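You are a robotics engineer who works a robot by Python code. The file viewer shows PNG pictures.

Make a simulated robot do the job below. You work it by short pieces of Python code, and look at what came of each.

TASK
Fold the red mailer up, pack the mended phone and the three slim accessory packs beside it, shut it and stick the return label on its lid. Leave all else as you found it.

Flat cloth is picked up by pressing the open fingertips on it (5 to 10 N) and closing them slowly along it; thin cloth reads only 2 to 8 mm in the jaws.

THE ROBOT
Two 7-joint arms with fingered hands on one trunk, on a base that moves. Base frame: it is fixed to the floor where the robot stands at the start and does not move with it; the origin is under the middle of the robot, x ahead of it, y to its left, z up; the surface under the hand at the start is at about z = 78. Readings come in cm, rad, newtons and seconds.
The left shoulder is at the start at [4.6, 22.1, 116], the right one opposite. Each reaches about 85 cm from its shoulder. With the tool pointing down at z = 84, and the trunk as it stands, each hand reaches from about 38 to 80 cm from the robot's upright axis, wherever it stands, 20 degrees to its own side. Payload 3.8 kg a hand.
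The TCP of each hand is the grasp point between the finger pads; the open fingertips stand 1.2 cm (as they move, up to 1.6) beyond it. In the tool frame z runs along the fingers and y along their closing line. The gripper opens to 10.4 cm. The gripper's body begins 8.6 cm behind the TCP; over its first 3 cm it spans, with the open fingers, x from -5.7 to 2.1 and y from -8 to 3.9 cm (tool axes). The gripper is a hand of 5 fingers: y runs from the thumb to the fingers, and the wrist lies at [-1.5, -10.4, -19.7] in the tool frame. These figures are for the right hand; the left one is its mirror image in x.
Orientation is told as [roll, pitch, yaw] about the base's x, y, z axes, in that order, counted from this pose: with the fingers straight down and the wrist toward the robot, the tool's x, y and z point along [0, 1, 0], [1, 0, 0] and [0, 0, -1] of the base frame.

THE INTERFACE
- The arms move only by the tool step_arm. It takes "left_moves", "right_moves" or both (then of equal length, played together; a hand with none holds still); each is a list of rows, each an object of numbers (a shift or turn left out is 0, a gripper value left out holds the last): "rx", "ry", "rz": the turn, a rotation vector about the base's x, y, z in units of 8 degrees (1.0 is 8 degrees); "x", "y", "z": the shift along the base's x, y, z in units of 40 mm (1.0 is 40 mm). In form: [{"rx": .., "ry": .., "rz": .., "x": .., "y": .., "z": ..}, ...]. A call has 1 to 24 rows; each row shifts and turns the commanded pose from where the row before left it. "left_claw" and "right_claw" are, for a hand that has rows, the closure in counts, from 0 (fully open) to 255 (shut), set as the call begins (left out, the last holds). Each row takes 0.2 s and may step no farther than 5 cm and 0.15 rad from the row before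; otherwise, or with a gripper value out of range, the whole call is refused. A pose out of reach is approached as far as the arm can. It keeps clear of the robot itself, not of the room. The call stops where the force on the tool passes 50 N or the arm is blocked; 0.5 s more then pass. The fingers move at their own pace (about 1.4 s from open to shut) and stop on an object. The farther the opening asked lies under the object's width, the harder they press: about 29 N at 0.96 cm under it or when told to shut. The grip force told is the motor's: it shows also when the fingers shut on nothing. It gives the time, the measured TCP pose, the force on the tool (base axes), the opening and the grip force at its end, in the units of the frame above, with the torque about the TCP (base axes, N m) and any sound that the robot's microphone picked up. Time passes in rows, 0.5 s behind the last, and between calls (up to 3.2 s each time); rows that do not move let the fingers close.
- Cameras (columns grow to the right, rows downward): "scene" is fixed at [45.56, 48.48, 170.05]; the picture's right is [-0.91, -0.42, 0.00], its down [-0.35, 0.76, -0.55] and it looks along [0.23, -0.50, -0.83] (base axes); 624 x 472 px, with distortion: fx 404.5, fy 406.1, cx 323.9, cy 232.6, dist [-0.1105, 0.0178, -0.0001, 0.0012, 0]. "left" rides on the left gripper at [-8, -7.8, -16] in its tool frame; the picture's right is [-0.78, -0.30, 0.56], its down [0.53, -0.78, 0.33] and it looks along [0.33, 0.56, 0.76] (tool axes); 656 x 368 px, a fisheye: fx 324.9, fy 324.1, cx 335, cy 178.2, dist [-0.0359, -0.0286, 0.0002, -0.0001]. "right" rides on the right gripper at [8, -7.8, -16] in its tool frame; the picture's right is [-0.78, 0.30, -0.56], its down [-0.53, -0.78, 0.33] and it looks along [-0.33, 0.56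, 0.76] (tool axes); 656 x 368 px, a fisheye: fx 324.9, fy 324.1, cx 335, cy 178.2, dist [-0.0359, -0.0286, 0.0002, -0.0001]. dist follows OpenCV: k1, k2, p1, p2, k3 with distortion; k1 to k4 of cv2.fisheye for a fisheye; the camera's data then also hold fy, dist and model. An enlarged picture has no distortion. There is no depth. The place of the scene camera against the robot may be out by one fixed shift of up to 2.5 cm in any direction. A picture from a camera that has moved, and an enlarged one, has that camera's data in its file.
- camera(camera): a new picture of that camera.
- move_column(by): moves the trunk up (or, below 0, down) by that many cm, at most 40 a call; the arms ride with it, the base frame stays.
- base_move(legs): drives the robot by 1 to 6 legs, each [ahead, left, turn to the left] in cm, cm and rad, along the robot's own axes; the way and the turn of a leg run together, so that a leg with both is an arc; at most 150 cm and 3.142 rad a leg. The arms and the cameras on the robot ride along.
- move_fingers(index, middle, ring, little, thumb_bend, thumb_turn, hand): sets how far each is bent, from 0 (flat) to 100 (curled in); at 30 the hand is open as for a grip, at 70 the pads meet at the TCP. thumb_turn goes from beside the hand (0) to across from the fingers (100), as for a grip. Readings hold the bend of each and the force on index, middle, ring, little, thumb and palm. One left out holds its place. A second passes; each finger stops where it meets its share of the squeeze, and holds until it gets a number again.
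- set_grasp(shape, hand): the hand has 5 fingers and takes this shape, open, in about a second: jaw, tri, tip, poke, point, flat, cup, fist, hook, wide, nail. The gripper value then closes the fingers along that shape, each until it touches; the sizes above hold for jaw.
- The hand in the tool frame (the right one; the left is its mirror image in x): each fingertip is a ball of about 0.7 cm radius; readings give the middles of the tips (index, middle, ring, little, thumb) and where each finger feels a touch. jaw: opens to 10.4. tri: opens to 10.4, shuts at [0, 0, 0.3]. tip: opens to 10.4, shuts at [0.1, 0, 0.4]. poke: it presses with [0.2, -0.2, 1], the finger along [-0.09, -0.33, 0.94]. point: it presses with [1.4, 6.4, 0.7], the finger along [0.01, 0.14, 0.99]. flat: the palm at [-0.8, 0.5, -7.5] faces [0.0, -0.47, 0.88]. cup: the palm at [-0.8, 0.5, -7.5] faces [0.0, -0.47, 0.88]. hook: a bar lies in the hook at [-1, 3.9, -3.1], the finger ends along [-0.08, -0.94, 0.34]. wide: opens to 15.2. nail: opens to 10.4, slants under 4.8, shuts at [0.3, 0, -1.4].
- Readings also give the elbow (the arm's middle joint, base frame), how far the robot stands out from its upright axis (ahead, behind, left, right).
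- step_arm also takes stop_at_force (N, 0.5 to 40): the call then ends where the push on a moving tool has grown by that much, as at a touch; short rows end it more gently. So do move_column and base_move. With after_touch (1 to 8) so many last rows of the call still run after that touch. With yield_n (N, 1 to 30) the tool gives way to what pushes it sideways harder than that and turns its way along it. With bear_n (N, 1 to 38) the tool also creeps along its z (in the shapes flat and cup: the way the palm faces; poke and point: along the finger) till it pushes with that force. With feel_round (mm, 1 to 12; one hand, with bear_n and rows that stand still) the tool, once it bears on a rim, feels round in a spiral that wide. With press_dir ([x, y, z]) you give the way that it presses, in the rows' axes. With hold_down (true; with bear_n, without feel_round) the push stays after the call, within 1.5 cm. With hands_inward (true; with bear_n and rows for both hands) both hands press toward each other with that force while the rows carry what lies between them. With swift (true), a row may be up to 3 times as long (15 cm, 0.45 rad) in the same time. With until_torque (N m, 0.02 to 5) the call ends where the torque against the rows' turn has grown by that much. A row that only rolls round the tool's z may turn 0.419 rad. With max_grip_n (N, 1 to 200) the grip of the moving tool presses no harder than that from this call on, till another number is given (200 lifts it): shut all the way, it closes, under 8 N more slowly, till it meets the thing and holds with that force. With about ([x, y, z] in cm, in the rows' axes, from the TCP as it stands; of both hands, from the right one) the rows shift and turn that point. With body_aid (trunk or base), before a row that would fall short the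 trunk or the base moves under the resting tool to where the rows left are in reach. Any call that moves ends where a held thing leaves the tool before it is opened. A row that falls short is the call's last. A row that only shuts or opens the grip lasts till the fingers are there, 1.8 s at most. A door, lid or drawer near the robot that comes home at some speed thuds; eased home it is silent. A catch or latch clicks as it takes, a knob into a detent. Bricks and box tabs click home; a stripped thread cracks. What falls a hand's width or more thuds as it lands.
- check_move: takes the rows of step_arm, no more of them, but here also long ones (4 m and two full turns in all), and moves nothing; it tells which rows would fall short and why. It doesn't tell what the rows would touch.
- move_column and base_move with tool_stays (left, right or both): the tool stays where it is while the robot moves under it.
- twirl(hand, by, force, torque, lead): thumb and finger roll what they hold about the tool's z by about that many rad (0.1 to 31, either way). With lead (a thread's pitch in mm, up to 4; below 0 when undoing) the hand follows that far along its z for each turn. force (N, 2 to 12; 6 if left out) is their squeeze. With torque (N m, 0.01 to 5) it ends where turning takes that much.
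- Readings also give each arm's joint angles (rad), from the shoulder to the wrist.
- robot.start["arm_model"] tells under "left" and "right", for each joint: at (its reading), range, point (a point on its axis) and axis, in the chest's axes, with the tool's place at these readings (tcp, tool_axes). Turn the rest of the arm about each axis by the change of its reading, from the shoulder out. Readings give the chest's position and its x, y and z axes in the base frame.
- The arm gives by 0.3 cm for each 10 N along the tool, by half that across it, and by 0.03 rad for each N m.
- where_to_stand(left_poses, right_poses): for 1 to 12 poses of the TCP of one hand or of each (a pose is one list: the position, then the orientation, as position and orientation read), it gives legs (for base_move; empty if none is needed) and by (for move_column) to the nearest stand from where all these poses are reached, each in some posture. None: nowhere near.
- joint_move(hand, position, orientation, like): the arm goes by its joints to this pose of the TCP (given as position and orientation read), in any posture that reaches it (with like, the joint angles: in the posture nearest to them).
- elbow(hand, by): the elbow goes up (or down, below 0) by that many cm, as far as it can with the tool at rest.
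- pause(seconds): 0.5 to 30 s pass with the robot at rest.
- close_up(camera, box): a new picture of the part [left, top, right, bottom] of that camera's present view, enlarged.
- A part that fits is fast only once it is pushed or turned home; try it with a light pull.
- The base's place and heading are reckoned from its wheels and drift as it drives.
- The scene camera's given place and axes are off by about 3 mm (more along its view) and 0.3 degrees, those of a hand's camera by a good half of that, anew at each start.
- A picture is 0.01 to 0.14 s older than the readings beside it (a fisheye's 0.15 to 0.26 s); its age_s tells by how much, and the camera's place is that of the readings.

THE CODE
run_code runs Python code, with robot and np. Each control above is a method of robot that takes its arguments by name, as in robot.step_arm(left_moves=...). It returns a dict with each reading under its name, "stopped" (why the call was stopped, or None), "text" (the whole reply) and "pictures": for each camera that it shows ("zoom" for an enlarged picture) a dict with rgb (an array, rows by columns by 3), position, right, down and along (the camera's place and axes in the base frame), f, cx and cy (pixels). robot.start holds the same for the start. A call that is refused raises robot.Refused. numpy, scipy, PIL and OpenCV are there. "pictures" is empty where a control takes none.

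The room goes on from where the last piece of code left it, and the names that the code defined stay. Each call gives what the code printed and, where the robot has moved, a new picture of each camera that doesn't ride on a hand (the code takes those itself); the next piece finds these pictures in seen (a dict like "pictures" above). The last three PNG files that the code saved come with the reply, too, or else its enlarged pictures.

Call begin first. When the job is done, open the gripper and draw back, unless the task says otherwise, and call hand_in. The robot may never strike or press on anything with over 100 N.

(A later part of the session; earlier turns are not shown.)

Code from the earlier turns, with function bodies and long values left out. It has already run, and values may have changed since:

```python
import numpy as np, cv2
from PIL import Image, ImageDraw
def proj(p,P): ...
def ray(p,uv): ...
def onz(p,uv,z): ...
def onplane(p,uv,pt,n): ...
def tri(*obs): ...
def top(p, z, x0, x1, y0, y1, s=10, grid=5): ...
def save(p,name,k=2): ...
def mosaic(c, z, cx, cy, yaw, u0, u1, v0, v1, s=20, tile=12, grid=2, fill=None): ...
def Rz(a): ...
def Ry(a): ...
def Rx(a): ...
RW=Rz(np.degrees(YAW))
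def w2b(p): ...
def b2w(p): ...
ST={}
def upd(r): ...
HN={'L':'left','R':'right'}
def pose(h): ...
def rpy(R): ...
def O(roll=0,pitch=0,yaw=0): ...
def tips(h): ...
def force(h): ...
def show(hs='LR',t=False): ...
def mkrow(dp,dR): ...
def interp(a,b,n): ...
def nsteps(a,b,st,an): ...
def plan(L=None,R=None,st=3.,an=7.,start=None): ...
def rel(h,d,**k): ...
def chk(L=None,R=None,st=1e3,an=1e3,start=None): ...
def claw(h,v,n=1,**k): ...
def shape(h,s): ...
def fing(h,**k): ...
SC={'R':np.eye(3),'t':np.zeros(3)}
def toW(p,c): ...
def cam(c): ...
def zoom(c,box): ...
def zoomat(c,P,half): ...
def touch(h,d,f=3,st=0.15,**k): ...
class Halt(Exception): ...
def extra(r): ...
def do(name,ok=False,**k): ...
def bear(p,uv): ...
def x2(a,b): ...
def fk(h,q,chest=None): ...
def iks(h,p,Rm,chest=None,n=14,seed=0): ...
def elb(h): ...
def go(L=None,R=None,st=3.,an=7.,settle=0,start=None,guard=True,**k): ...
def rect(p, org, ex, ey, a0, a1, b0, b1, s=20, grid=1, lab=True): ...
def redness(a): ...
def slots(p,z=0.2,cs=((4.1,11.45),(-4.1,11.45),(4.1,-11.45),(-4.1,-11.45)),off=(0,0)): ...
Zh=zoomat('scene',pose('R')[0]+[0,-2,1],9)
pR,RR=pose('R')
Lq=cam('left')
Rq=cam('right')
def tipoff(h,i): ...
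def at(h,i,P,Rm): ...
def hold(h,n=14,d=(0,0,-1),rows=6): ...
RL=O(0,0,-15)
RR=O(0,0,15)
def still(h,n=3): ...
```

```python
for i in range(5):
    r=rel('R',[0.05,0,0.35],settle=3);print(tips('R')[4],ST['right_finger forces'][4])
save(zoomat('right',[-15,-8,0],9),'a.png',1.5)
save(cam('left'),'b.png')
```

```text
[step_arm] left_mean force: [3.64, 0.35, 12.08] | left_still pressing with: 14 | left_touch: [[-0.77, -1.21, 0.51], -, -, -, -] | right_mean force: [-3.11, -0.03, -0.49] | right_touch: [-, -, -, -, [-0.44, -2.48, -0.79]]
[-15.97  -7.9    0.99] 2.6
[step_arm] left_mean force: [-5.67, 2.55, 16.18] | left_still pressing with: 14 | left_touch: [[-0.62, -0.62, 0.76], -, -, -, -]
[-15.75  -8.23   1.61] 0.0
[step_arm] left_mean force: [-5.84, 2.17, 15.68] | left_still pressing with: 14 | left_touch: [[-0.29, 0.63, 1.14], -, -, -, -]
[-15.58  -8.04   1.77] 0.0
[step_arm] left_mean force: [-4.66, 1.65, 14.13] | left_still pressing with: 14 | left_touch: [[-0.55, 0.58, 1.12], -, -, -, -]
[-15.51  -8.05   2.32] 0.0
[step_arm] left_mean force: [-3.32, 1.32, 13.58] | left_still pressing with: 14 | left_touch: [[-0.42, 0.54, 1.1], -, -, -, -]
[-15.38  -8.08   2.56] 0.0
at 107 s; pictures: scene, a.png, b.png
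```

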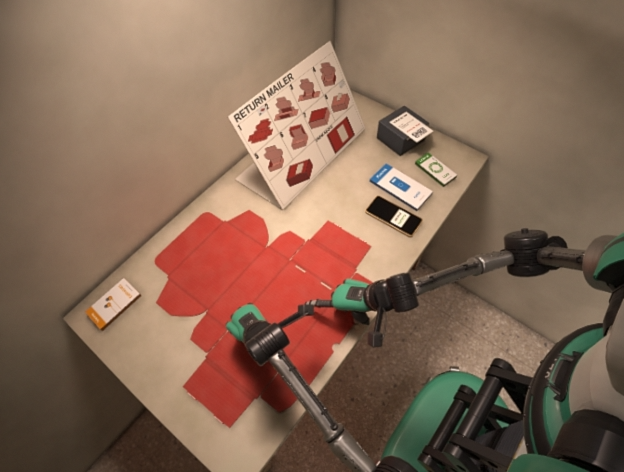

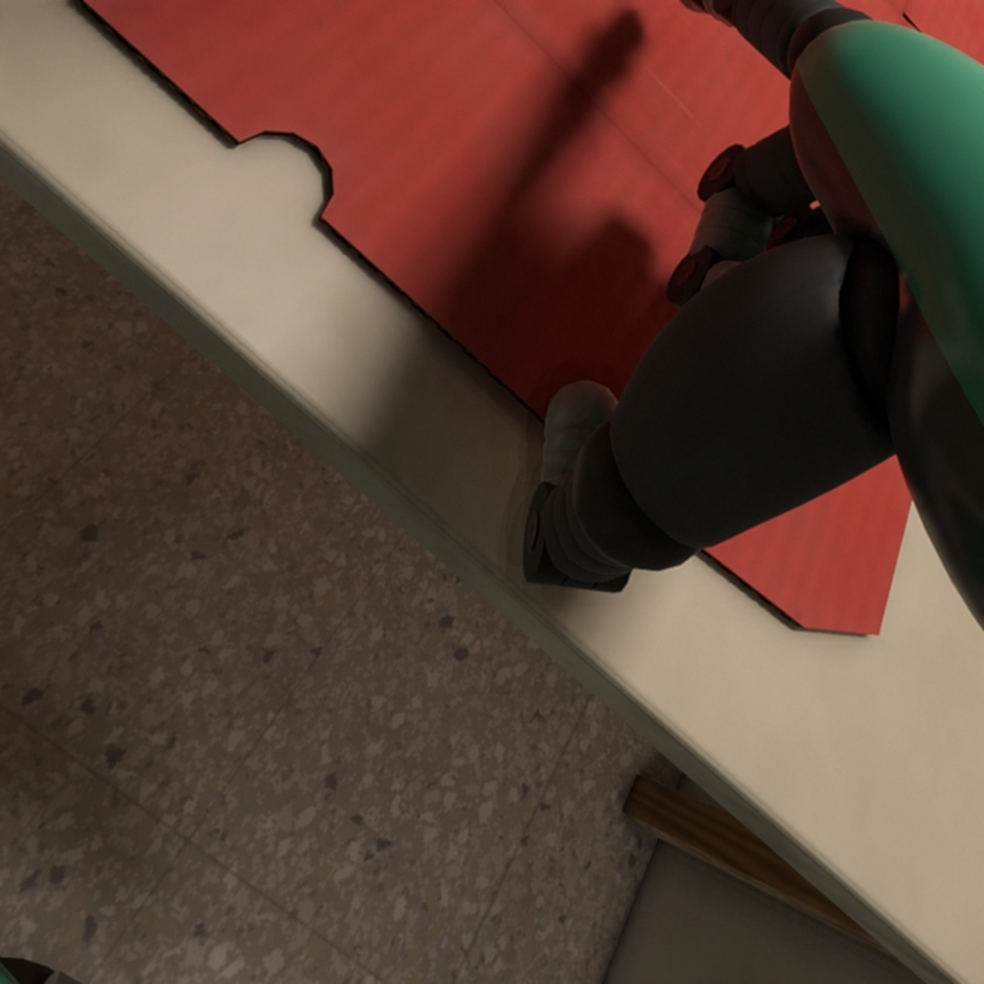

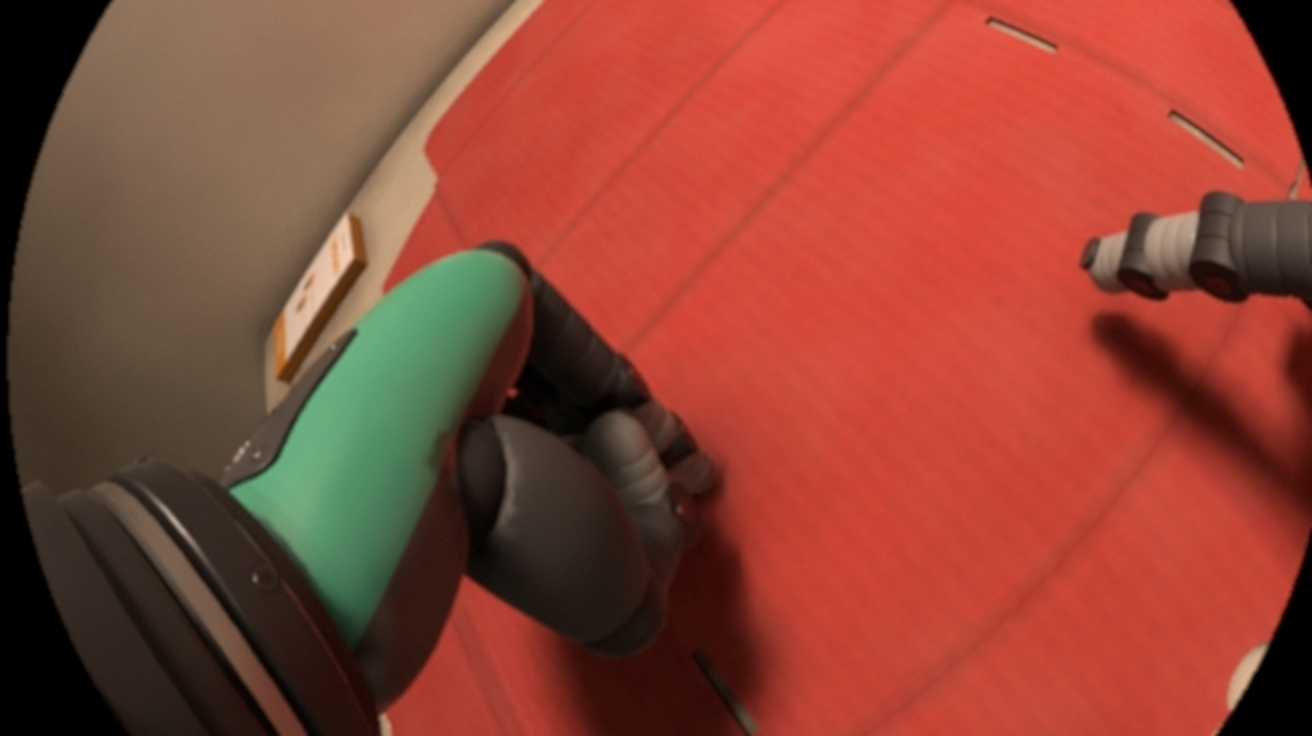

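```python
src3=r'''
EAR=[(0,.3),(6.9,.3),(7.25,.7),(7.25,5.8),(4.8,7.1),(0,7.4)]
FLAP=[(0,.2),(1.2,.4),(2.4,1),(3.4,1.8),(4.6,3.2),(5.7,4.8),(6.7,6.6),(6.7,12.0),(0,14.3)]
TUCK=[(0,-10.5),(4.8,-10.5),(6.0,-10.2),(6.8,-9.4),(7.1,-8.2),(7.1,8.2),(6.8,9.4),(6.0,10.2),(4.8,10.5),(0,10.5)]
BX=dict(u=0.,v=0.,yaw=0.,z=0.1,tilt=0.,rollb=0.,F=0.,K=0.,lid=0.,tuck=0.,eFL=0.,eFR=0.,eKL=0.,eKR=0.,fL=0.,fR=0.,sL=0.,sR=0.,mL=0.,mR=0.,iL=0.,iR=0.)
def frames(b):
    # each panel: origin on hinge, d (away from hinge), e (along hinge), n (inner face normal)
    Rb=Rz(b['yaw'])@Ry(b['tilt'])@Rx(b['rollb']);o=np.array([b['u'],b['v'],b['z']]);X,Y,Z=Rb.T
    def fold(o,d,e,n,a):
        a=np.radians(a);return (o,np.cos(a)*d+np.sin(a)*n,e,np.cos(a)*n-np.sin(a)*d)
    f={'base':(o,X,Y,Z)}
    f['F']=fold(o-7.8*X,-X,Y,Z,b['F']);f['K']=fold(o+7.8*X,X,Y,Z,b['K'])
    k=f['K'];f['lid']=fold(k[0]+7.65*k[1],k[1],Y,k[3],b['lid'])
    l=f['lid'];f['tuck']=fold(l[0]+15.0*l[1],l[1],Y,l[3],b['tuck'])
    for S,s in (('L',1),('R',-1)):
        for w in 'FK':
            k=f[w];f['e'+w+S]=fold(k[0]+s*11.8*Y,s*Y,k[1],k[3],b['e'+w+S])
        f['f'+S]=fold(l[0]+s*11.0*Y,s*Y,l[1],l[3],b['f'+S])
        k=f['s'+S]=fold(o+s*12.05*Y,s*Y,X,Z,b['s'+S])
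        k=f['m'+S]=fold(k[0]+7.8*k[1],k[1],X,k[3],b['m'+S])
        f['i'+S]=fold(k[0]+0.6*k[1],k[1],X,k[3],b['i'+S])
    return f
POLY={'base':[(-7.8,-12.05),(7.8,-12.05),(7.8,12.05),(-7.8,12.05)],'F':[(0,-11.8),(7.65,-11.8),(7.65,-1.1),(6.9,-.8),(6.6,0),(6.9,.8),(7.65,1.1),(7.65,11.8),(0,11.8)],'K':[(0,-11.8),(7.65,-11.8),(7.65,11.8),(0,11.8)],'lid':[(0,-11),(15,-11),(15,11),(0,11)],'tuck':TUCK}
for S in 'LR':
    POLY['eF'+S]=EAR;POLY['eK'+S]=EAR;POLY['f'+S]=FLAP
    POLY['s'+S]=[(0,-7.9),(7.8,-7.9),(7.8,7.9),(0,7.9)];POLY['m'+S]=[(0,-7.5),(.6,-7.5),(.6,7.5),(0,7.5)];POLY['i'+S]=[(0,-7.45),(7.5,-7.15),(7.5,7.15),(0,7.45)]
def pt(b,n,d,e,off=0.):
    f=frames(b)[n];return f[0]+d*f[1]+e*f[2]+off*f[3]
def polys(b):
    F=frames(b);return {n:np.array([F[n][0]+d*F[n][1]+e*F[n][2] for d,e in POLY[n]]) for n in POLY}
def dens(P,n=6):
    Q=np.roll(P,-1,0);return np.concatenate([P[i]+(Q[i]-P[i])*np.linspace(0,1,n,endpoint=False)[:,None] for i in range(len(P))])
def overlay(p,b,name,k=2,only=None,pts=None):
    im=Image.fromarray(p['rgb']);im=im.resize((int(im.width*k),int(im.height*k)),Image.LANCZOS);d=ImageDraw.Draw(im,'RGBA')
    for n,P in polys(b).items():
        if only and n not in only: continue
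        Q=dens(P)
        if ((Q-p['position'])@p['along']).min()<1: continue
        uv=(proj(p,Q)+.5)*k;d.line([tuple(x) for x in np.r_[uv,uv[:1]]],fill=(0,255,255,170),width=1)
    if pts is not None:
        for x in (proj(p,np.array(pts,float))+.5)*k: d.ellipse([x[0]-3,x[1]-3,x[0]+3,x[1]+3],outline=(255,255,0,255))
    im.save(name)
def classes(p):
    a=p['rgb'].astype(np.float32)+2;r,g,bb=a[...,0],a[...,1],a[...,2]
    q=(r-g)/(r+g);red=(q>0.29)&(r>25)&(g<bb*1.9)
    bg=(q<0.2)&(q>0.0)&(r>105)&(g>bb*1.1)
    return red,bg
def sil(p,b,k=2):
    h,w=p['rgb'].shape[:2];m=np.zeros((h*k,w*k),np.uint8)
    for n,P in polys(b).items():
        Q=dens(P,4 if p.get('model') else 1)
        if ((Q-p['position'])@p['along']).min()<0.5: continue
        uv=np.clip((proj(p,Q)+.5)*k-.5,-4000,4000);cv2.fillPoly(m,[np.round(uv*16).astype(np.int32)],255,cv2.LINE_8,4)
    return cv2.resize(m,(w,h),interpolation=cv2.INTER_AREA).astype(np.float32)/255
def fit(ps,b,keys,step=None,it=5):
    C=[classes(p) for p in ps];b=dict(b)
    def cost(b):
        c=0
        for p,(red,bg) in zip(ps,C):
            m=sil(p,b);c+=((1-m)[red].sum()+m[bg].sum())/(p['f']/np.linalg.norm(p['position']-[b['u'],b['v'],4]))**2
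        return c
    S={k:(1. if k in 'uvz' else 2. if k in('yaw','tilt','rollb') else 10.) for k in keys}
    if step: S.update(step)
    c=cost(b)
    for i in range(it):
        for rep in range(3):
            imp=False
            for k in keys:
                for sg in (1,-1):
                    mv=False
                    while True:
                        t=dict(b);t[k]+=sg*S[k];ct=cost(t)
                        if ct<c-1e-3: b,c,imp,mv=t,ct,True,True
                        else: break
                    if mv: break
            if not imp: break
        S={k:v/2 for k,v in S.items()}
    print('fit',round(float(c),1),{k:round(b[k],2) for k in keys});return b
'''
open('h3.py','w').write(src3);exec(src3)
rel('R',[0,0,5])
shape('R','poke')
Zs=zoom('scene',[140,190,400,440])
BX=fit([Zs],BX,['u','v','yaw'])
overlay(Zs,BX,'a.png',1.7)
```

```text
[step_arm] left_still pressing with: 14 | left_touch: [[-0.46, 0.45, 1.07], -, -, -, -]
[set_grasp] left_still pressing with: 14 | left_touch: [[-0.54, 0.51, 1.09], -, -, -, -]
fit 25.4 {'u': 0.31, 'v': 0.06, 'yaw': 1.0}
at 110 s; pictures: scene, a.png
```

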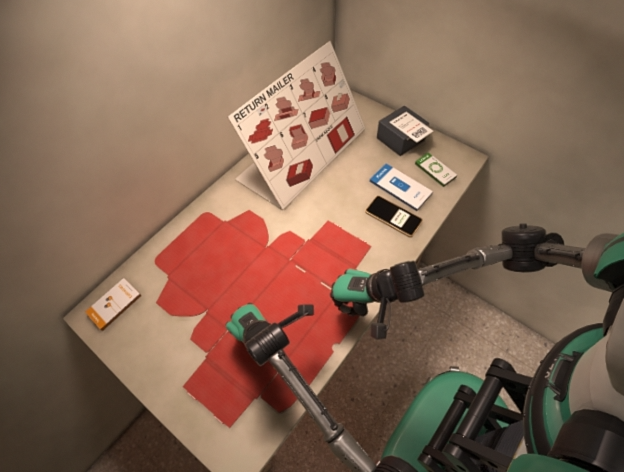

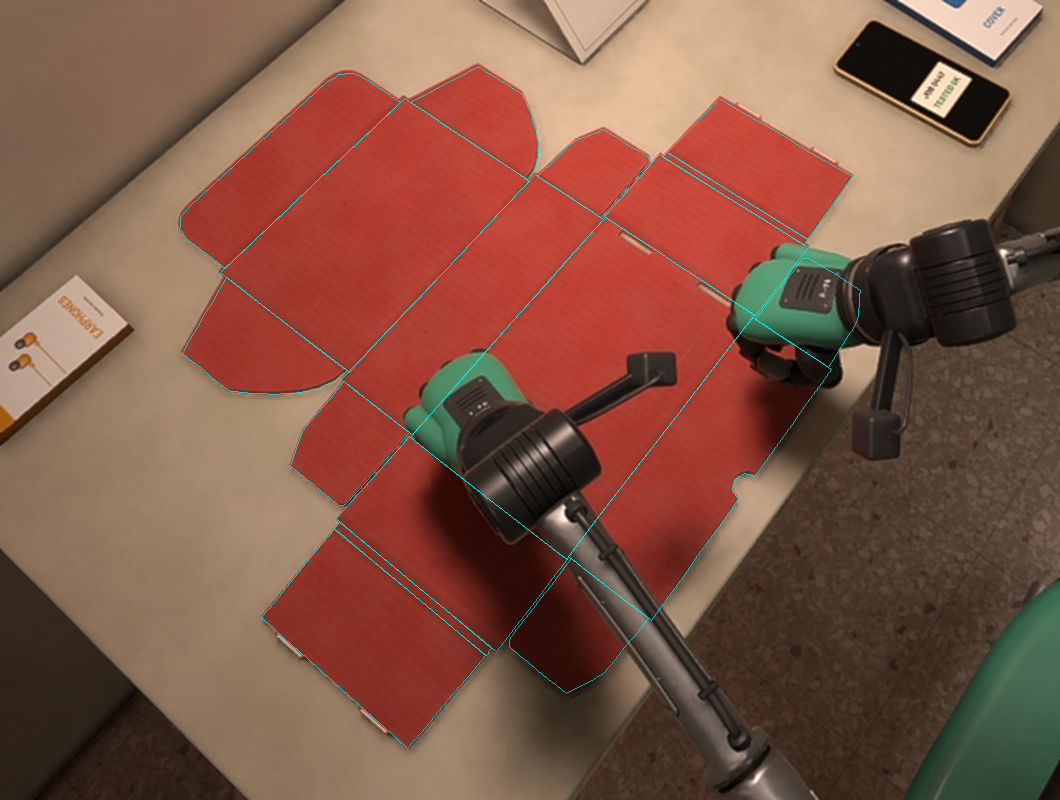

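```python
RR=O(0,0,15)
go(R=[at('R',0,[0,-15,5],RR),at('R',0,[0,-15,1.5],RR)])
touch('R',[0,0,-1.2],3,0.12)
DN=[0.,0.,-1.]
r=go(L=(pose('L')[0]+[-5.3,0,0],None),R=(pose('R')[0]+[-5.8,0,0],None),st=0.35,bear_n=7,press_dir=DN,guard=False);show()
rel('R',[0,0,5])
Zs=zoom('scene',[140,190,420,460])
BX['u']-=5.5;BX=fit([Zs],BX,['u','v','yaw'])
overlay(Zs,BX,'a.png',1.7)
```

```text
[step_arm] left_still pressing with: 14 | left_touch: [[-0.55, 0.54, 1.1], -, -, -, -]
[step_arm] left_still pressing with: 14 | left_touch: [[-0.44, 0.62, 1.06], -, -, -, -] | stopped in row 9 (right hand): the force on the tool changed by as much as was asked
  off R [ 0.19 -0.06  0.62] 0.1 deg
[step_arm] left_touch: [[-0.39, 0.95, 1.16], -, -, -, -] | right_touch: [[0.45, 0.29, 1.13], -, -, -, -]
L p [-3.43  8.24  1.36] rpy [  0.3  -0.5 -14.8] F [3.7 0.6 7.6] w 0.01 ff [7.7, 0.0, 0.0, 0.0, 0.0, 0.0] q [ 0.51  0.29 -0.27  1.61  0.37 -1.25  0.03] elb [-44.  20.  13.]
R p [ -5.68 -15.37   1.49] rpy [ 0.1 -0.5 15.2] F [ 2.6 -0.5  7.5] w 0.0 ff [7.2, 0.0, 0.0, 0.1, 0.1, 0.1] q [ 0.8   0.45 -0.89  1.63  0.43 -1.18  0.6 ] elb [-39. -42.  18.]
[step_arm] left_touch: [[-0.38, 0.8, 1.08], -, -, -, -]
  off R [-0.48 -0.06 -0.32] 0.5 deg
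fit 21.7 {'u': -0.06, 'v': 0.0, 'yaw': 0.88}
at 119 s; pictures: scene, a.png
```

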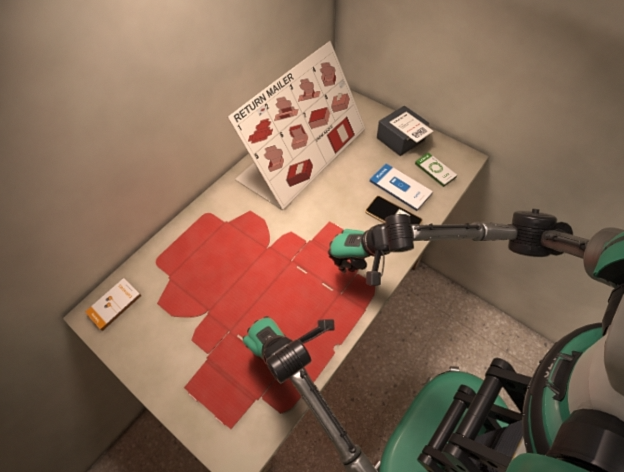

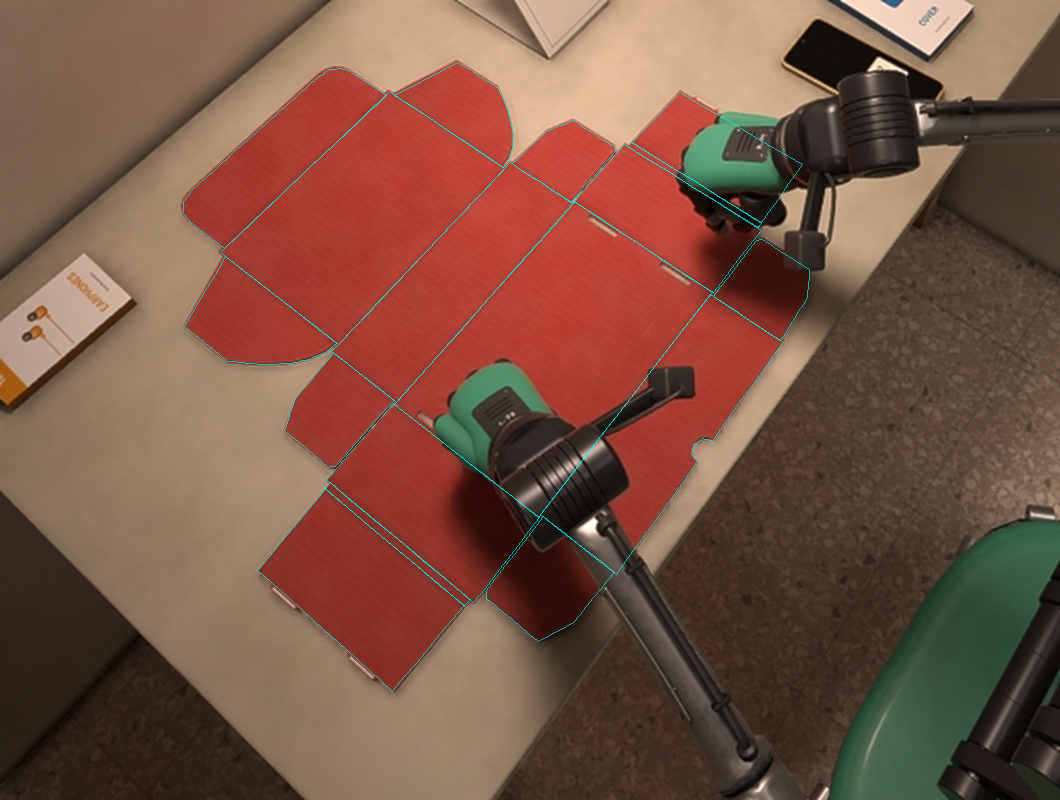

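```python
rel('L',[0,0,5])
go(R=([-8,-25,12],O(0,0,10)))
shape('L','jaw')
RL=O(0,0,-15)
go(L=[([0,1,5],RL),([0,1,2],RL)])
touch('L',[0,0,-1.4],3,0.12)
do('step_arm',left_moves=[dict(x=0.)]*6,bear_n=9,press_dir=DN);show('L',True)
r=go(L=(pose('L')[0]+[-5.2,0,0],None),st=0.35,bear_n=9,press_dir=DN,guard=False);show('L')
Zs=zoom('scene',[140,190,420,460])
BX['u']-=4;BX=fit([Zs],BX,['u','v','yaw'])
overlay(Zs,BX,'a.png',1.7)
```

```text
[step_arm] left_touch: [-, [0.85, 6.11, 1.14], -, -, -] | stopped in row 8 (left hand): the force on the tool changed by as much as was asked
  off L [ 0.07 -0.09  0.97] 0.4 deg
[step_arm] left_mean force: [-1.4, 1.04, 6.13] | left_touch: [-, [0.9, 6.15, 1.13], -, -, [0.02, -5.94, 0.95]]
L p [0.06 0.98 1.47] rpy [  0.3  -1.1 -14.8] F [-2.1  0.6  9.4] w 9.89 ff [0.0, 8.6, 0.1, 0.1, 0.6, 0.0] q [ 0.7   0.23 -0.49  1.42  0.32 -1.17  0.2 ] elb [-40.  18.  15.]
  bend [30.0, 30.0, 30.0, 31.0, 33.0, 97.0] tips [[5.66, -1.08, 1.3], [6.04, 0.55, 1.18], [6.51, 2.1, 1.61], [6.64, 3.75, 3.49], [-5.73, 2.53, 1.14]]
[step_arm] left_touch: [-, [0.87, 6.22, 1.19], -, -, [-0.36, -6.04, 0.88]]
L p [-4.83  0.81  1.31] rpy [  0.3  -1.3 -14.7] F [4.2 0.1 9. ] w 9.33 ff [0.1, 7.0, 0.1, 0.0, 1.4, 0.0] q [ 0.55  0.3  -0.49  1.66  0.29 -1.24  0.26] elb [-43.  20.  13.]
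fit 25.0 {'u': -0.19, 'v': -0.06, 'yaw': 1.0}
at 132 s; pictures: scene, a.png
```

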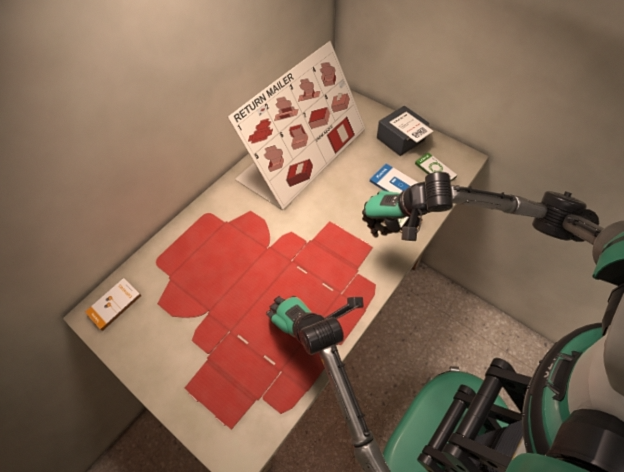

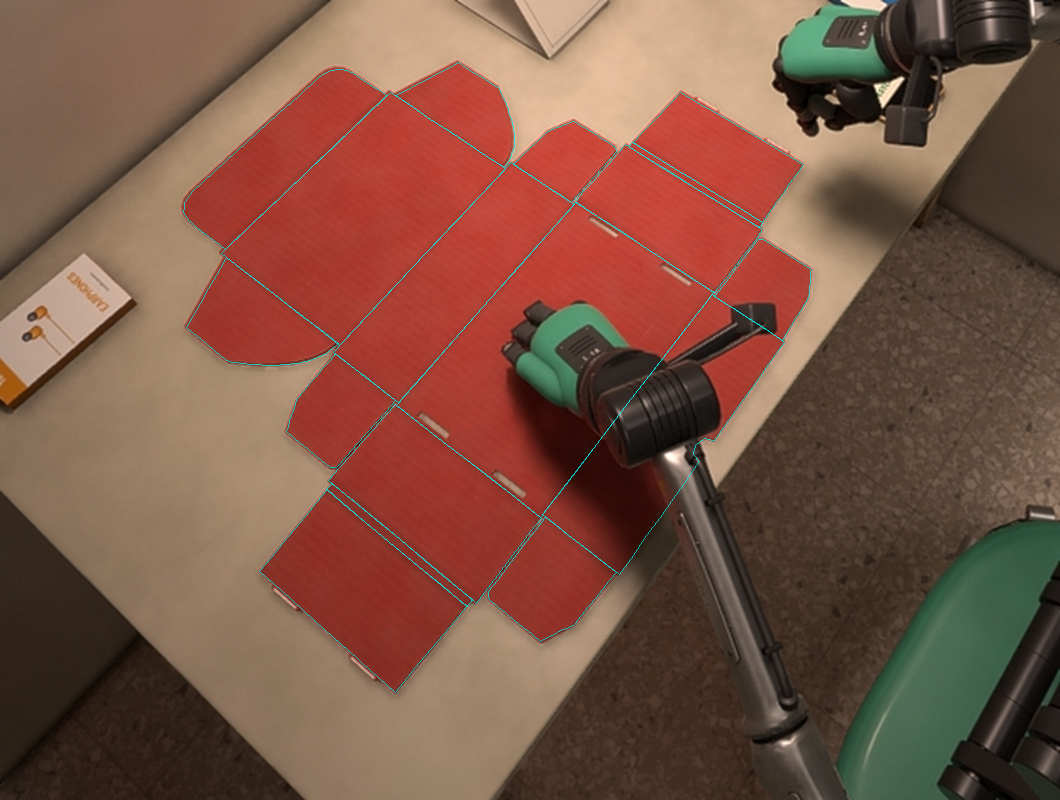

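```python
rel('L',[0,0,6])
shape('L','flat');print(ST['left_fingertips'],ST['left_bend'])
RL=O(0,-10,-15)
go(L=[at('L',1,[3,0,6],RL),at('L',1,[3,0,1.8],RL)]);show('L',True)
touch('L',[0,0,-1.4],2,0.12)
do('step_arm',left_moves=[dict(x=0.)]*6,bear_n=6,press_dir=DN);show('L',True)
r=go(L=(pose('L')[0]+[-5.2,0,0],None),st=0.35,bear_n=6,press_dir=DN,guard=False);show('L',True)
Zs=zoom('scene',[140,190,420,460])
BX['u']-=4;BX=fit([Zs],BX,['u','v','yaw'])
overlay(Zs,BX,'a.png',1.7)
```

```text
off L [-0.23  0.15 -0.53] 1.5 deg
[[-1.08, 9.35, -2.07], [1.13, 10.19, -1.52], [3.2, 9.42, -2.01], [5.26, 7.2, -3.13], [-4.75, 5.28, -4.47]] [1.0, 3.0, 4.0, 6.0, 32.0, 10.0]
L p [-6.77  1.41 -1.81] rpy [ -0.1 -10.1 -15.2] F [-0.  -0.3  0. ] w 9.61 ff [0.1, 0.0, 0.0, 0.0, 0.0, 0.0] q [ 0.35  0.35 -0.47  1.77  0.21 -1.    0.3 ] elb [-49.  22.  11.]
  bend [0.0, 0.0, 0.0, 0.0, 70.0, 0.0] tips [[1.62, -2.0, 2.36], [3.2, -0.2, 2.05], [3.01, 2.19, 2.32], [1.27, 4.96, 3.15], [-3.23, -3.76, 3.77]]
[step_arm] left_touch: [-, [1.05, 10.56, -1.44], -, -, -]
[step_arm] left_mean force: [-0.51, 0.38, 3.65] | left_touch: [[-1.08, 9.53, -1.84], [1.09, 10.69, -1.72], [3.3, 9.72, -1.93], -, -]
L p [-6.68  1.42 -3.39] rpy [ -0.1 -11.  -15.3] F [-1.4 -0.8  3.3] w 0.0 ff [1.2, 0.5, 1.1, 0.0, 0.0, 0.0] q [ 0.33  0.35 -0.47  1.73  0.19 -0.93  0.3 ] elb [-49.  21.  11.]
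  bend [0.0, 0.0, 0.0, 0.0, 70.0, 0.0] tips [[1.68, -1.99, 0.85], [3.42, -0.2, 0.9], [3.04, 2.2, 0.87], [1.29, 4.99, 1.68], [-3.22, -3.73, 2.26]]
[step_arm] left_touch: [[-1.2, 9.58, -1.76], [1.09, 10.59, -1.52], [3.13, 9.6, -1.78], -, -]
L p [-11.86   1.26  -3.35] rpy [ -0.1 -11.6 -15.2] F [2.4 0.2 7.4] w 9.61 ff [0.5, 5.0, 1.5, 0.1, 0.0, 0.1] q [ 0.17  0.39 -0.46  1.91  0.11 -0.94  0.35] elb [-54.  23.  11.]
  bend [0.0, 0.0, 0.0, 0.0, 70.0, 0.0] tips [[-3.59, -2.23, 0.9], [-1.87, -0.27, 0.89], [-2.25, 2.02, 0.85], [-3.95, 4.86, 1.79], [-8.46, -3.87, 2.35]]
fit 36.2 {'u': -1.44, 'v': -0.06, 'yaw': 1.12}
at 145 s; pictures: scene, a.png
```

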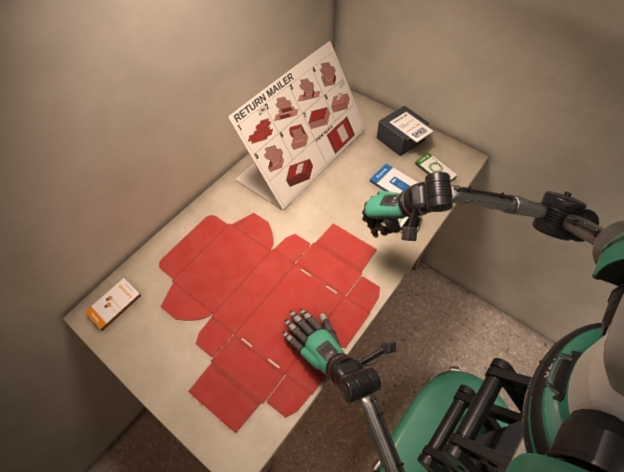

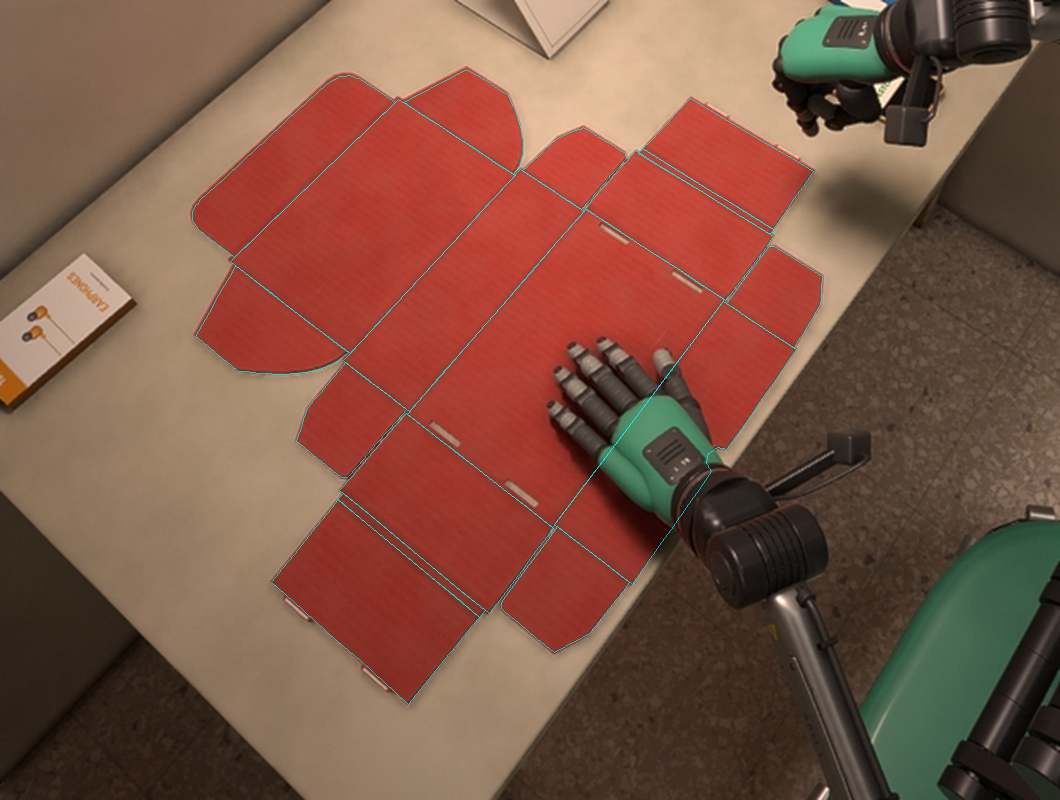

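```python
go(L=([-6,3,8],O(0,0,0)))
shape('L','poke');still('L',5)
RL=O(0,0,10);RR=O(0,0,0)
pl=pt(BX,'iL',2.5,9.3);pr=pt(BX,'iR',2.5,9.3);print(pl,pr)
go(L=at('L',0,[pl[0],pl[1],6],RL),R=at('R',0,[pr[0],pr[1],6],RR));show()
go(L=at('L',0,[pl[0],pl[1],1.4],RL),R=at('R',0,[pr[0],pr[1],1.4],RR))
touch('L',[0,0,-1.0],2,0.1);touch('R',[0,0,-1.0],2,0.1);show(t=True)
r=go(L=(pose('L')[0]+[-5.0,0,0],None),R=(pose('R')[0]+[-5.5,0,0],None),st=0.3,bear_n=2,press_dir=DN,guard=False);show()
Zs=zoom('scene',[140,190,420,460])
BX['u']-=3;BX=fit([Zs],BX,['u','v','yaw'])
overlay(Zs,BX,'a.png',1.7)
```

```text
off L [-0.24  0.13 -0.67] 1.5 deg
[ 7.41 23.07  0.1 ] [  8.31 -22.83   0.1 ]
L p [ 7.37 23.21  6.6 ] rpy [ 0.3  0.1 10.2] F [-0.3  0.   0. ] w 0.0 ff [0.0, 0.0, 0.0, 0.0, 0.1, 0.0] q [ 0.92  0.34 -0.2   1.07  0.27 -1.2   0.19] elb [-36.  22.  21.]
R p [  8.27 -23.37   6.45] rpy [0.  0.1 0.1] F [ 0.5 -0.1  0.2] w 0.0 ff [0.0, 0.0, 0.0, 0.0, 0.0, 0.0] q [ 1.11  0.26 -0.76  1.01  0.46 -1.13  0.49] elb [-33. -37.  24.]
[step_arm] stopped in row 9 (left hand): the force on the tool changed by as much as was asked
[step_arm] right_touch: [[0.55, 0.22, 0.98], -, -, -, -] | stopped in row 9 (right hand): the force on the tool changed by as much as was asked
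  off R [ 0.08 -0.08  0.72] 0.0 deg
L p [ 7.38 23.17  1.11] rpy [-0.1 -0.2  9.8] F [ 0.5 -0.9  0.9] w 0.0 ff [0.0, 0.0, 0.0, 0.0, 0.1, 0.1] q [ 0.88  0.32 -0.2   0.97  0.27 -1.05  0.17] elb [-36.  21.  20.]
  bend [71.0, 93.0, 95.0, 96.0, 100.0, 100.0] tips [[7.51, 22.89, 0.71], [6.75, 24.0, 5.84], [6.22, 25.53, 6.61], [5.84, 26.63, 7.32], [7.18, 22.59, 5.2]]
R p [  8.77 -23.18   1.06] rpy [0.  0.1 0.1] F [-0.6 -1.3  2. ] w 0.0 ff [1.8, 0.0, 0.0, 0.0, 0.1, 0.0] q [ 1.08  0.21 -0.78  0.87  0.43 -0.99  0.48] elb [-33. -35.  23.]
  bend [71.0, 93.0, 95.0, 96.0, 100.0, 100.0] tips [[8.59, -22.87, 0.81], [8.35, -24.04, 5.75], [8.07, -25.69, 6.69], [7.85, -26.89, 7.23], [8.4, -22.6, 5.19]]
[step_arm] left_touch: [[-0.39, 0.19, 1.1], -, -, -, -] | right_touch: [[0.13, -0.11, 0.85], -, -, -, -]
L p [ 2.32 23.35  1.17] rpy [-0.2 -0.1  9.8] F [1.1 0.  2.9] w 0.0 ff [2.7, 0.1, 0.0, 0.1, 0.0, 0.0] q [ 0.67  0.38 -0.15  1.3   0.28 -1.17  0.22] elb [-41.  23.  16.]
R p [  3.19 -23.1    1.13] rpy [0.  0.1 0.1] F [-1.3 -0.7  2.4] w 0.0 ff [1.7, 0.0, 0.0, 0.0, 0.0, 0.0] q [ 0.9   0.35 -0.76  1.26  0.38 -1.14  0.6 ] elb [-36. -40.  19.]
fit 38.6 {'u': -4.62, 'v': -0.06, 'yaw': 1.12}
at 165 s; pictures: scene, a.png
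```

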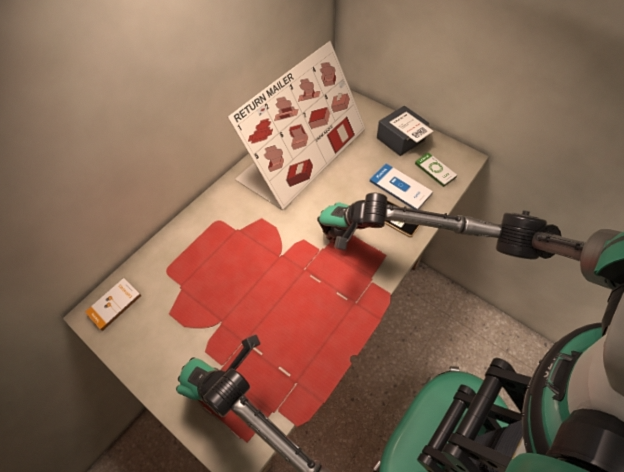

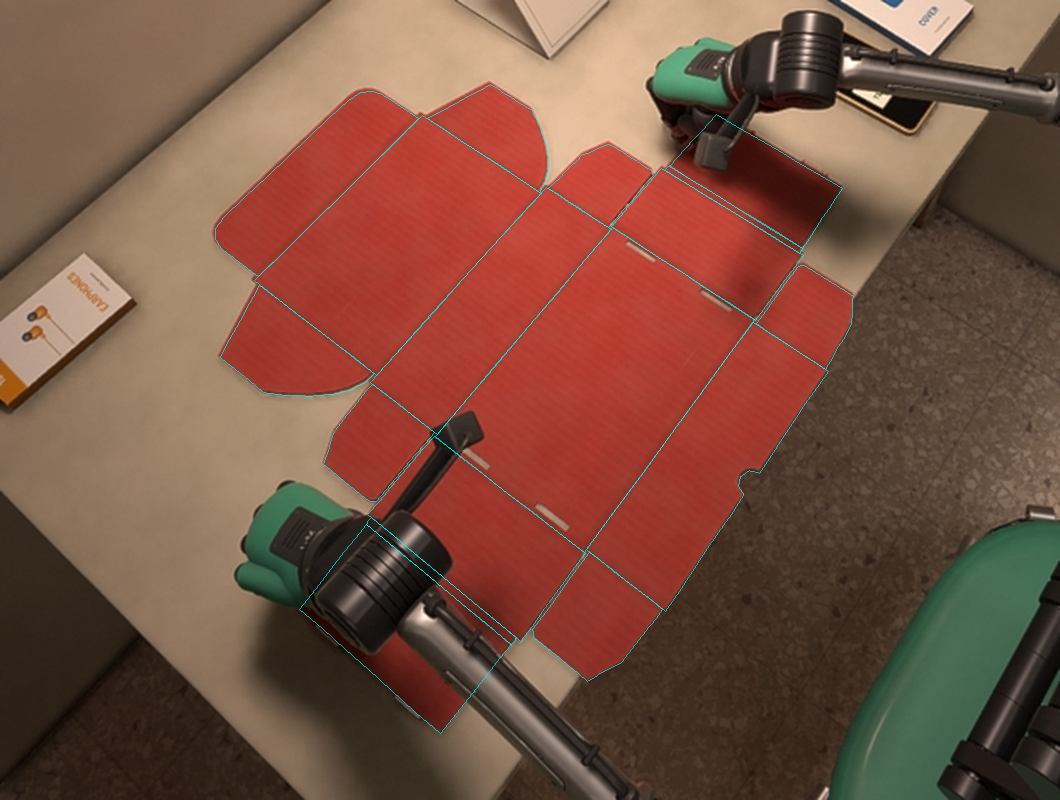

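```python
src4=r'''
MCP=np.array([[0.6,3.2,-7.9],[-1.1,3.35,-8.0],[-2.7,3.0,-8.4],[-4.1,2.2,-9.2]])
LEN=np.array([[4.55,2.6,1.85],[4.95,2.85,1.85],[4.7,2.7,1.85],[4.0,2.1,1.7]])
def chain(b,t,L,out,k=0.7):
    d=t-b;D=np.linalg.norm(d);e=d/D;n=np.cross(np.cross(e,out),e);n/=np.linalg.norm(n)+1e-9
    A=np.linspace(0,2.0,60);x=L[0]+L[1]*np.cos(A)+L[2]*np.cos(A*(1+k));y=L[1]*np.sin(A)+L[2]*np.sin(A*(1+k))
    i=np.argmin(abs(np.hypot(x,y)-D));a=A[i];g=np.arctan2(y[i],x[i])
    p1=b+L[0]*(np.cos(g)*e+np.sin(g)*n);p2=p1+L[1]*(np.cos(g-a)*e+np.sin(g-a)*n)
    return [b,p1,p2,t]
def handpts(h,T=None):
    T=np.array(ST[HN[h]+'_fingertips'] if T is None else T,float).copy()
    if h=='L': T[:,0]*=-1
    C=[]
    for i,n in enumerate(['idx','mid','ring','lit']):
        d=T[i]-MCP[i];out=np.array([0,d[2],-d[1]])
        c=chain(MCP[i],T[i],LEN[i],out)
        C+=[(c[0],c[1],.85,n+'1'),(c[1],c[2],.78,n+'2'),(c[2],c[3],.73,n+'3')]
        C+=[(MCP[i],np.array([MCP[i][0]*0.75-0.4,-4.2,-12.0]),1.35,'palm')]
    c=chain(np.array([0.4,-2.6,-9.3]),T[4],[4.4,3.15,2.0],np.array([0.3,-1,0.2]),1.2)
    C+=[(c[0],c[1],1.4,'th1'),(c[1],c[2],.95,'th2'),(c[2],c[3],.75,'th3')]
    C+=[(np.array([-1.5,-5.9,-13.6]),np.array([-1.5,-7.1,-15.3]),3.2,'cuff'),(np.array([-1.5,-10.4,-19.7]),np.array([-1.5,-10.3,-19.6]),4.6,'wrist'),
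        (np.array([0,-7.1,-15.3]),np.array([8.3,-8.4,-16.8]),0.9,'bracket'),(np.array([8.3,-8.4,-16.8]),np.array([8.4,-8.5,-16.9]),2.0,'cam')]
    P=[];R=[];N=[]
    for a,b,r,n in C:
        m=max(2,int(np.linalg.norm(b-a)/0.5)+1)
        for s in np.linspace(0,1,m): P.append(a+(b-a)*s);R.append(r);N.append(n)
    P=np.array(P)
    if h=='L': P[:,0]*=-1
    return P,np.array(R),np.array(N)
def dpoly(P,f,poly):
    q=P-f[0];a=np.stack([q@f[1],q@f[2]],1);hgt=q@f[3];V=np.array(poly,float);Wv=np.roll(V,-1,0)
    dm=np.full(len(P),1e9);ins=np.zeros(len(P),bool)
    for v,w in zip(V,Wv):
        e=w-v;t=np.clip((a-v)@e/(e@e),0,1);dm=np.minimum(dm,np.linalg.norm(a-v-t[:,None]*e,axis=1))
        ins^=((v[1]>a[:,1])!=(w[1]>a[:,1]))&(a[:,0]<(w[0]-v[0])*(a[:,1]-v[1])/(w[1]-v[1]+1e-12)+v[0])
    return np.hypot(np.where(ins,0,dm),hgt)
def clear(h,ps,b=None,T=None,other=None,lim=1.0,pr=True):
    P,R,N=handpts(h,T);P=P@ps[1].T+ps[0];out={}
    def add(n,d):
        for g in set(N[d<lim]): out[(n,str(g))]=round(float(d[N==g].min()),2)
    if b is not None:
        F=frames(b)
        for n in POLY: add(n,dpoly(P,F[n],POLY[n])-R-0.1)
    add('table',np.hypot(np.maximum(0,TE-P[:,0]),np.maximum(P[:,2]+0.1,np.maximum(0,-3-P[:,2])))-R)
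    add('backwall',42.5-P[:,0]-R);add('partition',np.hypot(np.maximum(0,38-P[:,1]),np.maximum(0,P[:,0]+8))-R)
    add('card',dpoly(P,CARD,[(0,-43),(33,-43),(33,0),(0,0)])-R-1)
    if other is not None:
        o='L' if h=='R' else 'R';Q,R2,N2=handpts(o,other[2] if len(other)>2 else None);Q=Q@other[1].T+other[0]
        D=np.linalg.norm(P[:,None]-Q[None],axis=2)-R[:,None]-R2[None]
        for g in set(N2): add('other_'+str(g),D[:,N2==g].min(1)-1)
    if pr: print('   ',h,ps[0].round(1),' '.join('%s/%s:%g'%(k[0],k[1],v) for k,v in sorted(out.items(),key=lambda x:x[1])[:9]))
    return out
TE=-17.95
CARD=(np.array([20.5,-22.5,0]),np.array([np.cos(1.2),0,np.sin(1.2)]),np.array([0,1.,0]),np.array([-np.sin(1.2),0,np.cos(1.2)]))
def drawhand(p,h,name,k=2):
    P,R,N=handpts(h);ps=pose(h);P=P@ps[1].T+ps[0]
    im=Image.open(name);d=ImageDraw.Draw(im,'RGBA')
    for x,r,q in zip((proj(p,P)+.5)*k,R,P):
        rr=r*p['f']*k/np.linalg.norm(q-p['position']);d.ellipse([x[0]-rr,x[1]-rr,x[0]+rr,x[1]+rr],outline=(255,255,0,70))
    im.save(name)
'''
open('h4.py','w').write(src4);exec(src4)
go(L=(pose('L')[0]+[0,0,6],None),R=(pose('R')[0]+[0,0,8],None))
shape('R','nail');claw('R',150);fing('R',index=5);still('R',5);show('R',True)
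RL=O(0,0,-20);RR=O(0,0,20)
PL=at('L',0,pt(BX,'base',2,5)+[0,0,0.9],RL)
go(L=[(PL[0]+[0,0,5],RL),(PL[0]+[0,0,0.6],RL)]);show('L')
def thumbF(a,v=-7,rho=6.9,off=-0.85):
    b=dict(BX,F=a);return at('R',4,pt(b,'F',rho,v,off),RR)
for a in (0,20,45,70,90,110,130):
    print(a,end='');clear('R',thumbF(a),dict(BX,F=a),other=PL);clear('L',PL,dict(BX,F=a))
Zs=zoom('scene',[200,160,460,420]);overlay(Zs,BX,'a.png',1.7);drawhand(Zs,'L','a.png',1.7);drawhand(Zs,'R','a.png',1.7)
```

```text
R p [  3.34 -23.17   9.05] rpy [0.  0.1 0.1] F [-0.5 -0.3 -0.3] w 10.51 ff [0.0, 0.1, 0.1, 0.1, 0.1, 0.1] q [ 0.98  0.38 -0.71  1.38  0.44 -1.32  0.57] elb [-35. -41.  21.]
  bend [6.0, 93.0, 95.0, 96.0, 41.0, 100.0] tips [[12.34, -22.06, 10.77], [2.9, -24.08, 13.79], [2.65, -25.62, 14.55], [2.66, -26.79, 15.22], [0.47, -23.11, 10.52]]
L p [-2.32  5.08  2.06] rpy [ -0.2   0.2 -19.8] F [-0.3 -0.6 -0.2] w 0.0 ff [0.0, 0.0, 0.1, 0.0, 0.0, 0.0] q [ 0.6   0.28 -0.35  1.54  0.42 -1.25  0.  ] elb [-42.  20.  14.]
0    R [-16.5  -6.4  -2.2] table/idx3:-0.73 base/idx3:-0.67 F/th3:-0.43 F/mid1:-0.21 F/mid2:-0.14 F/th2:-0.09 F/mid3:-0.05 table/mid1:0.09 base/mid1:0.13
    L [-2.7  5.2  1.3] base/idx3:0.07 table/idx3:0.37
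20    R [-16.3  -6.4   0.2] F/th3:-0.12 F/th2:0.23 F/mid2:0.96
    L [-2.7  5.2  1.3] base/idx3:0.07 table/idx3:0.37
45    R [-15.   -6.4   2.9] F/th3:-0 F/th2:0.72
    L [-2.7  5.2  1.3] base/idx3:0.07 table/idx3:0.37
70    R [-12.7  -6.4   4.8] F/th3:0
    L [-2.7  5.2  1.3] base/idx3:0.07 table/idx3:0.37
90    R [-10.4  -6.3   5.5] F/th3:0
    L [-2.7  5.2  1.3] base/idx3:0.07 table/idx3:0.37
110    R [-8.  -6.3  5.4] F/th3:0
    L [-2.7  5.2  1.3] base/idx3:0.07 table/idx3:0.37
130    R [-5.8 -6.2  4.5] other_cam/cam:-0.45 F/th3:-0 other_cam/bracket:0.61 other_bracket/cam:0.82
    L [-2.7  5.2  1.3] F/th1:-0.57 F/th2:-0.12 base/idx3:0.07 table/idx3:0.37
at 176 s; pictures: scene, a.png
```

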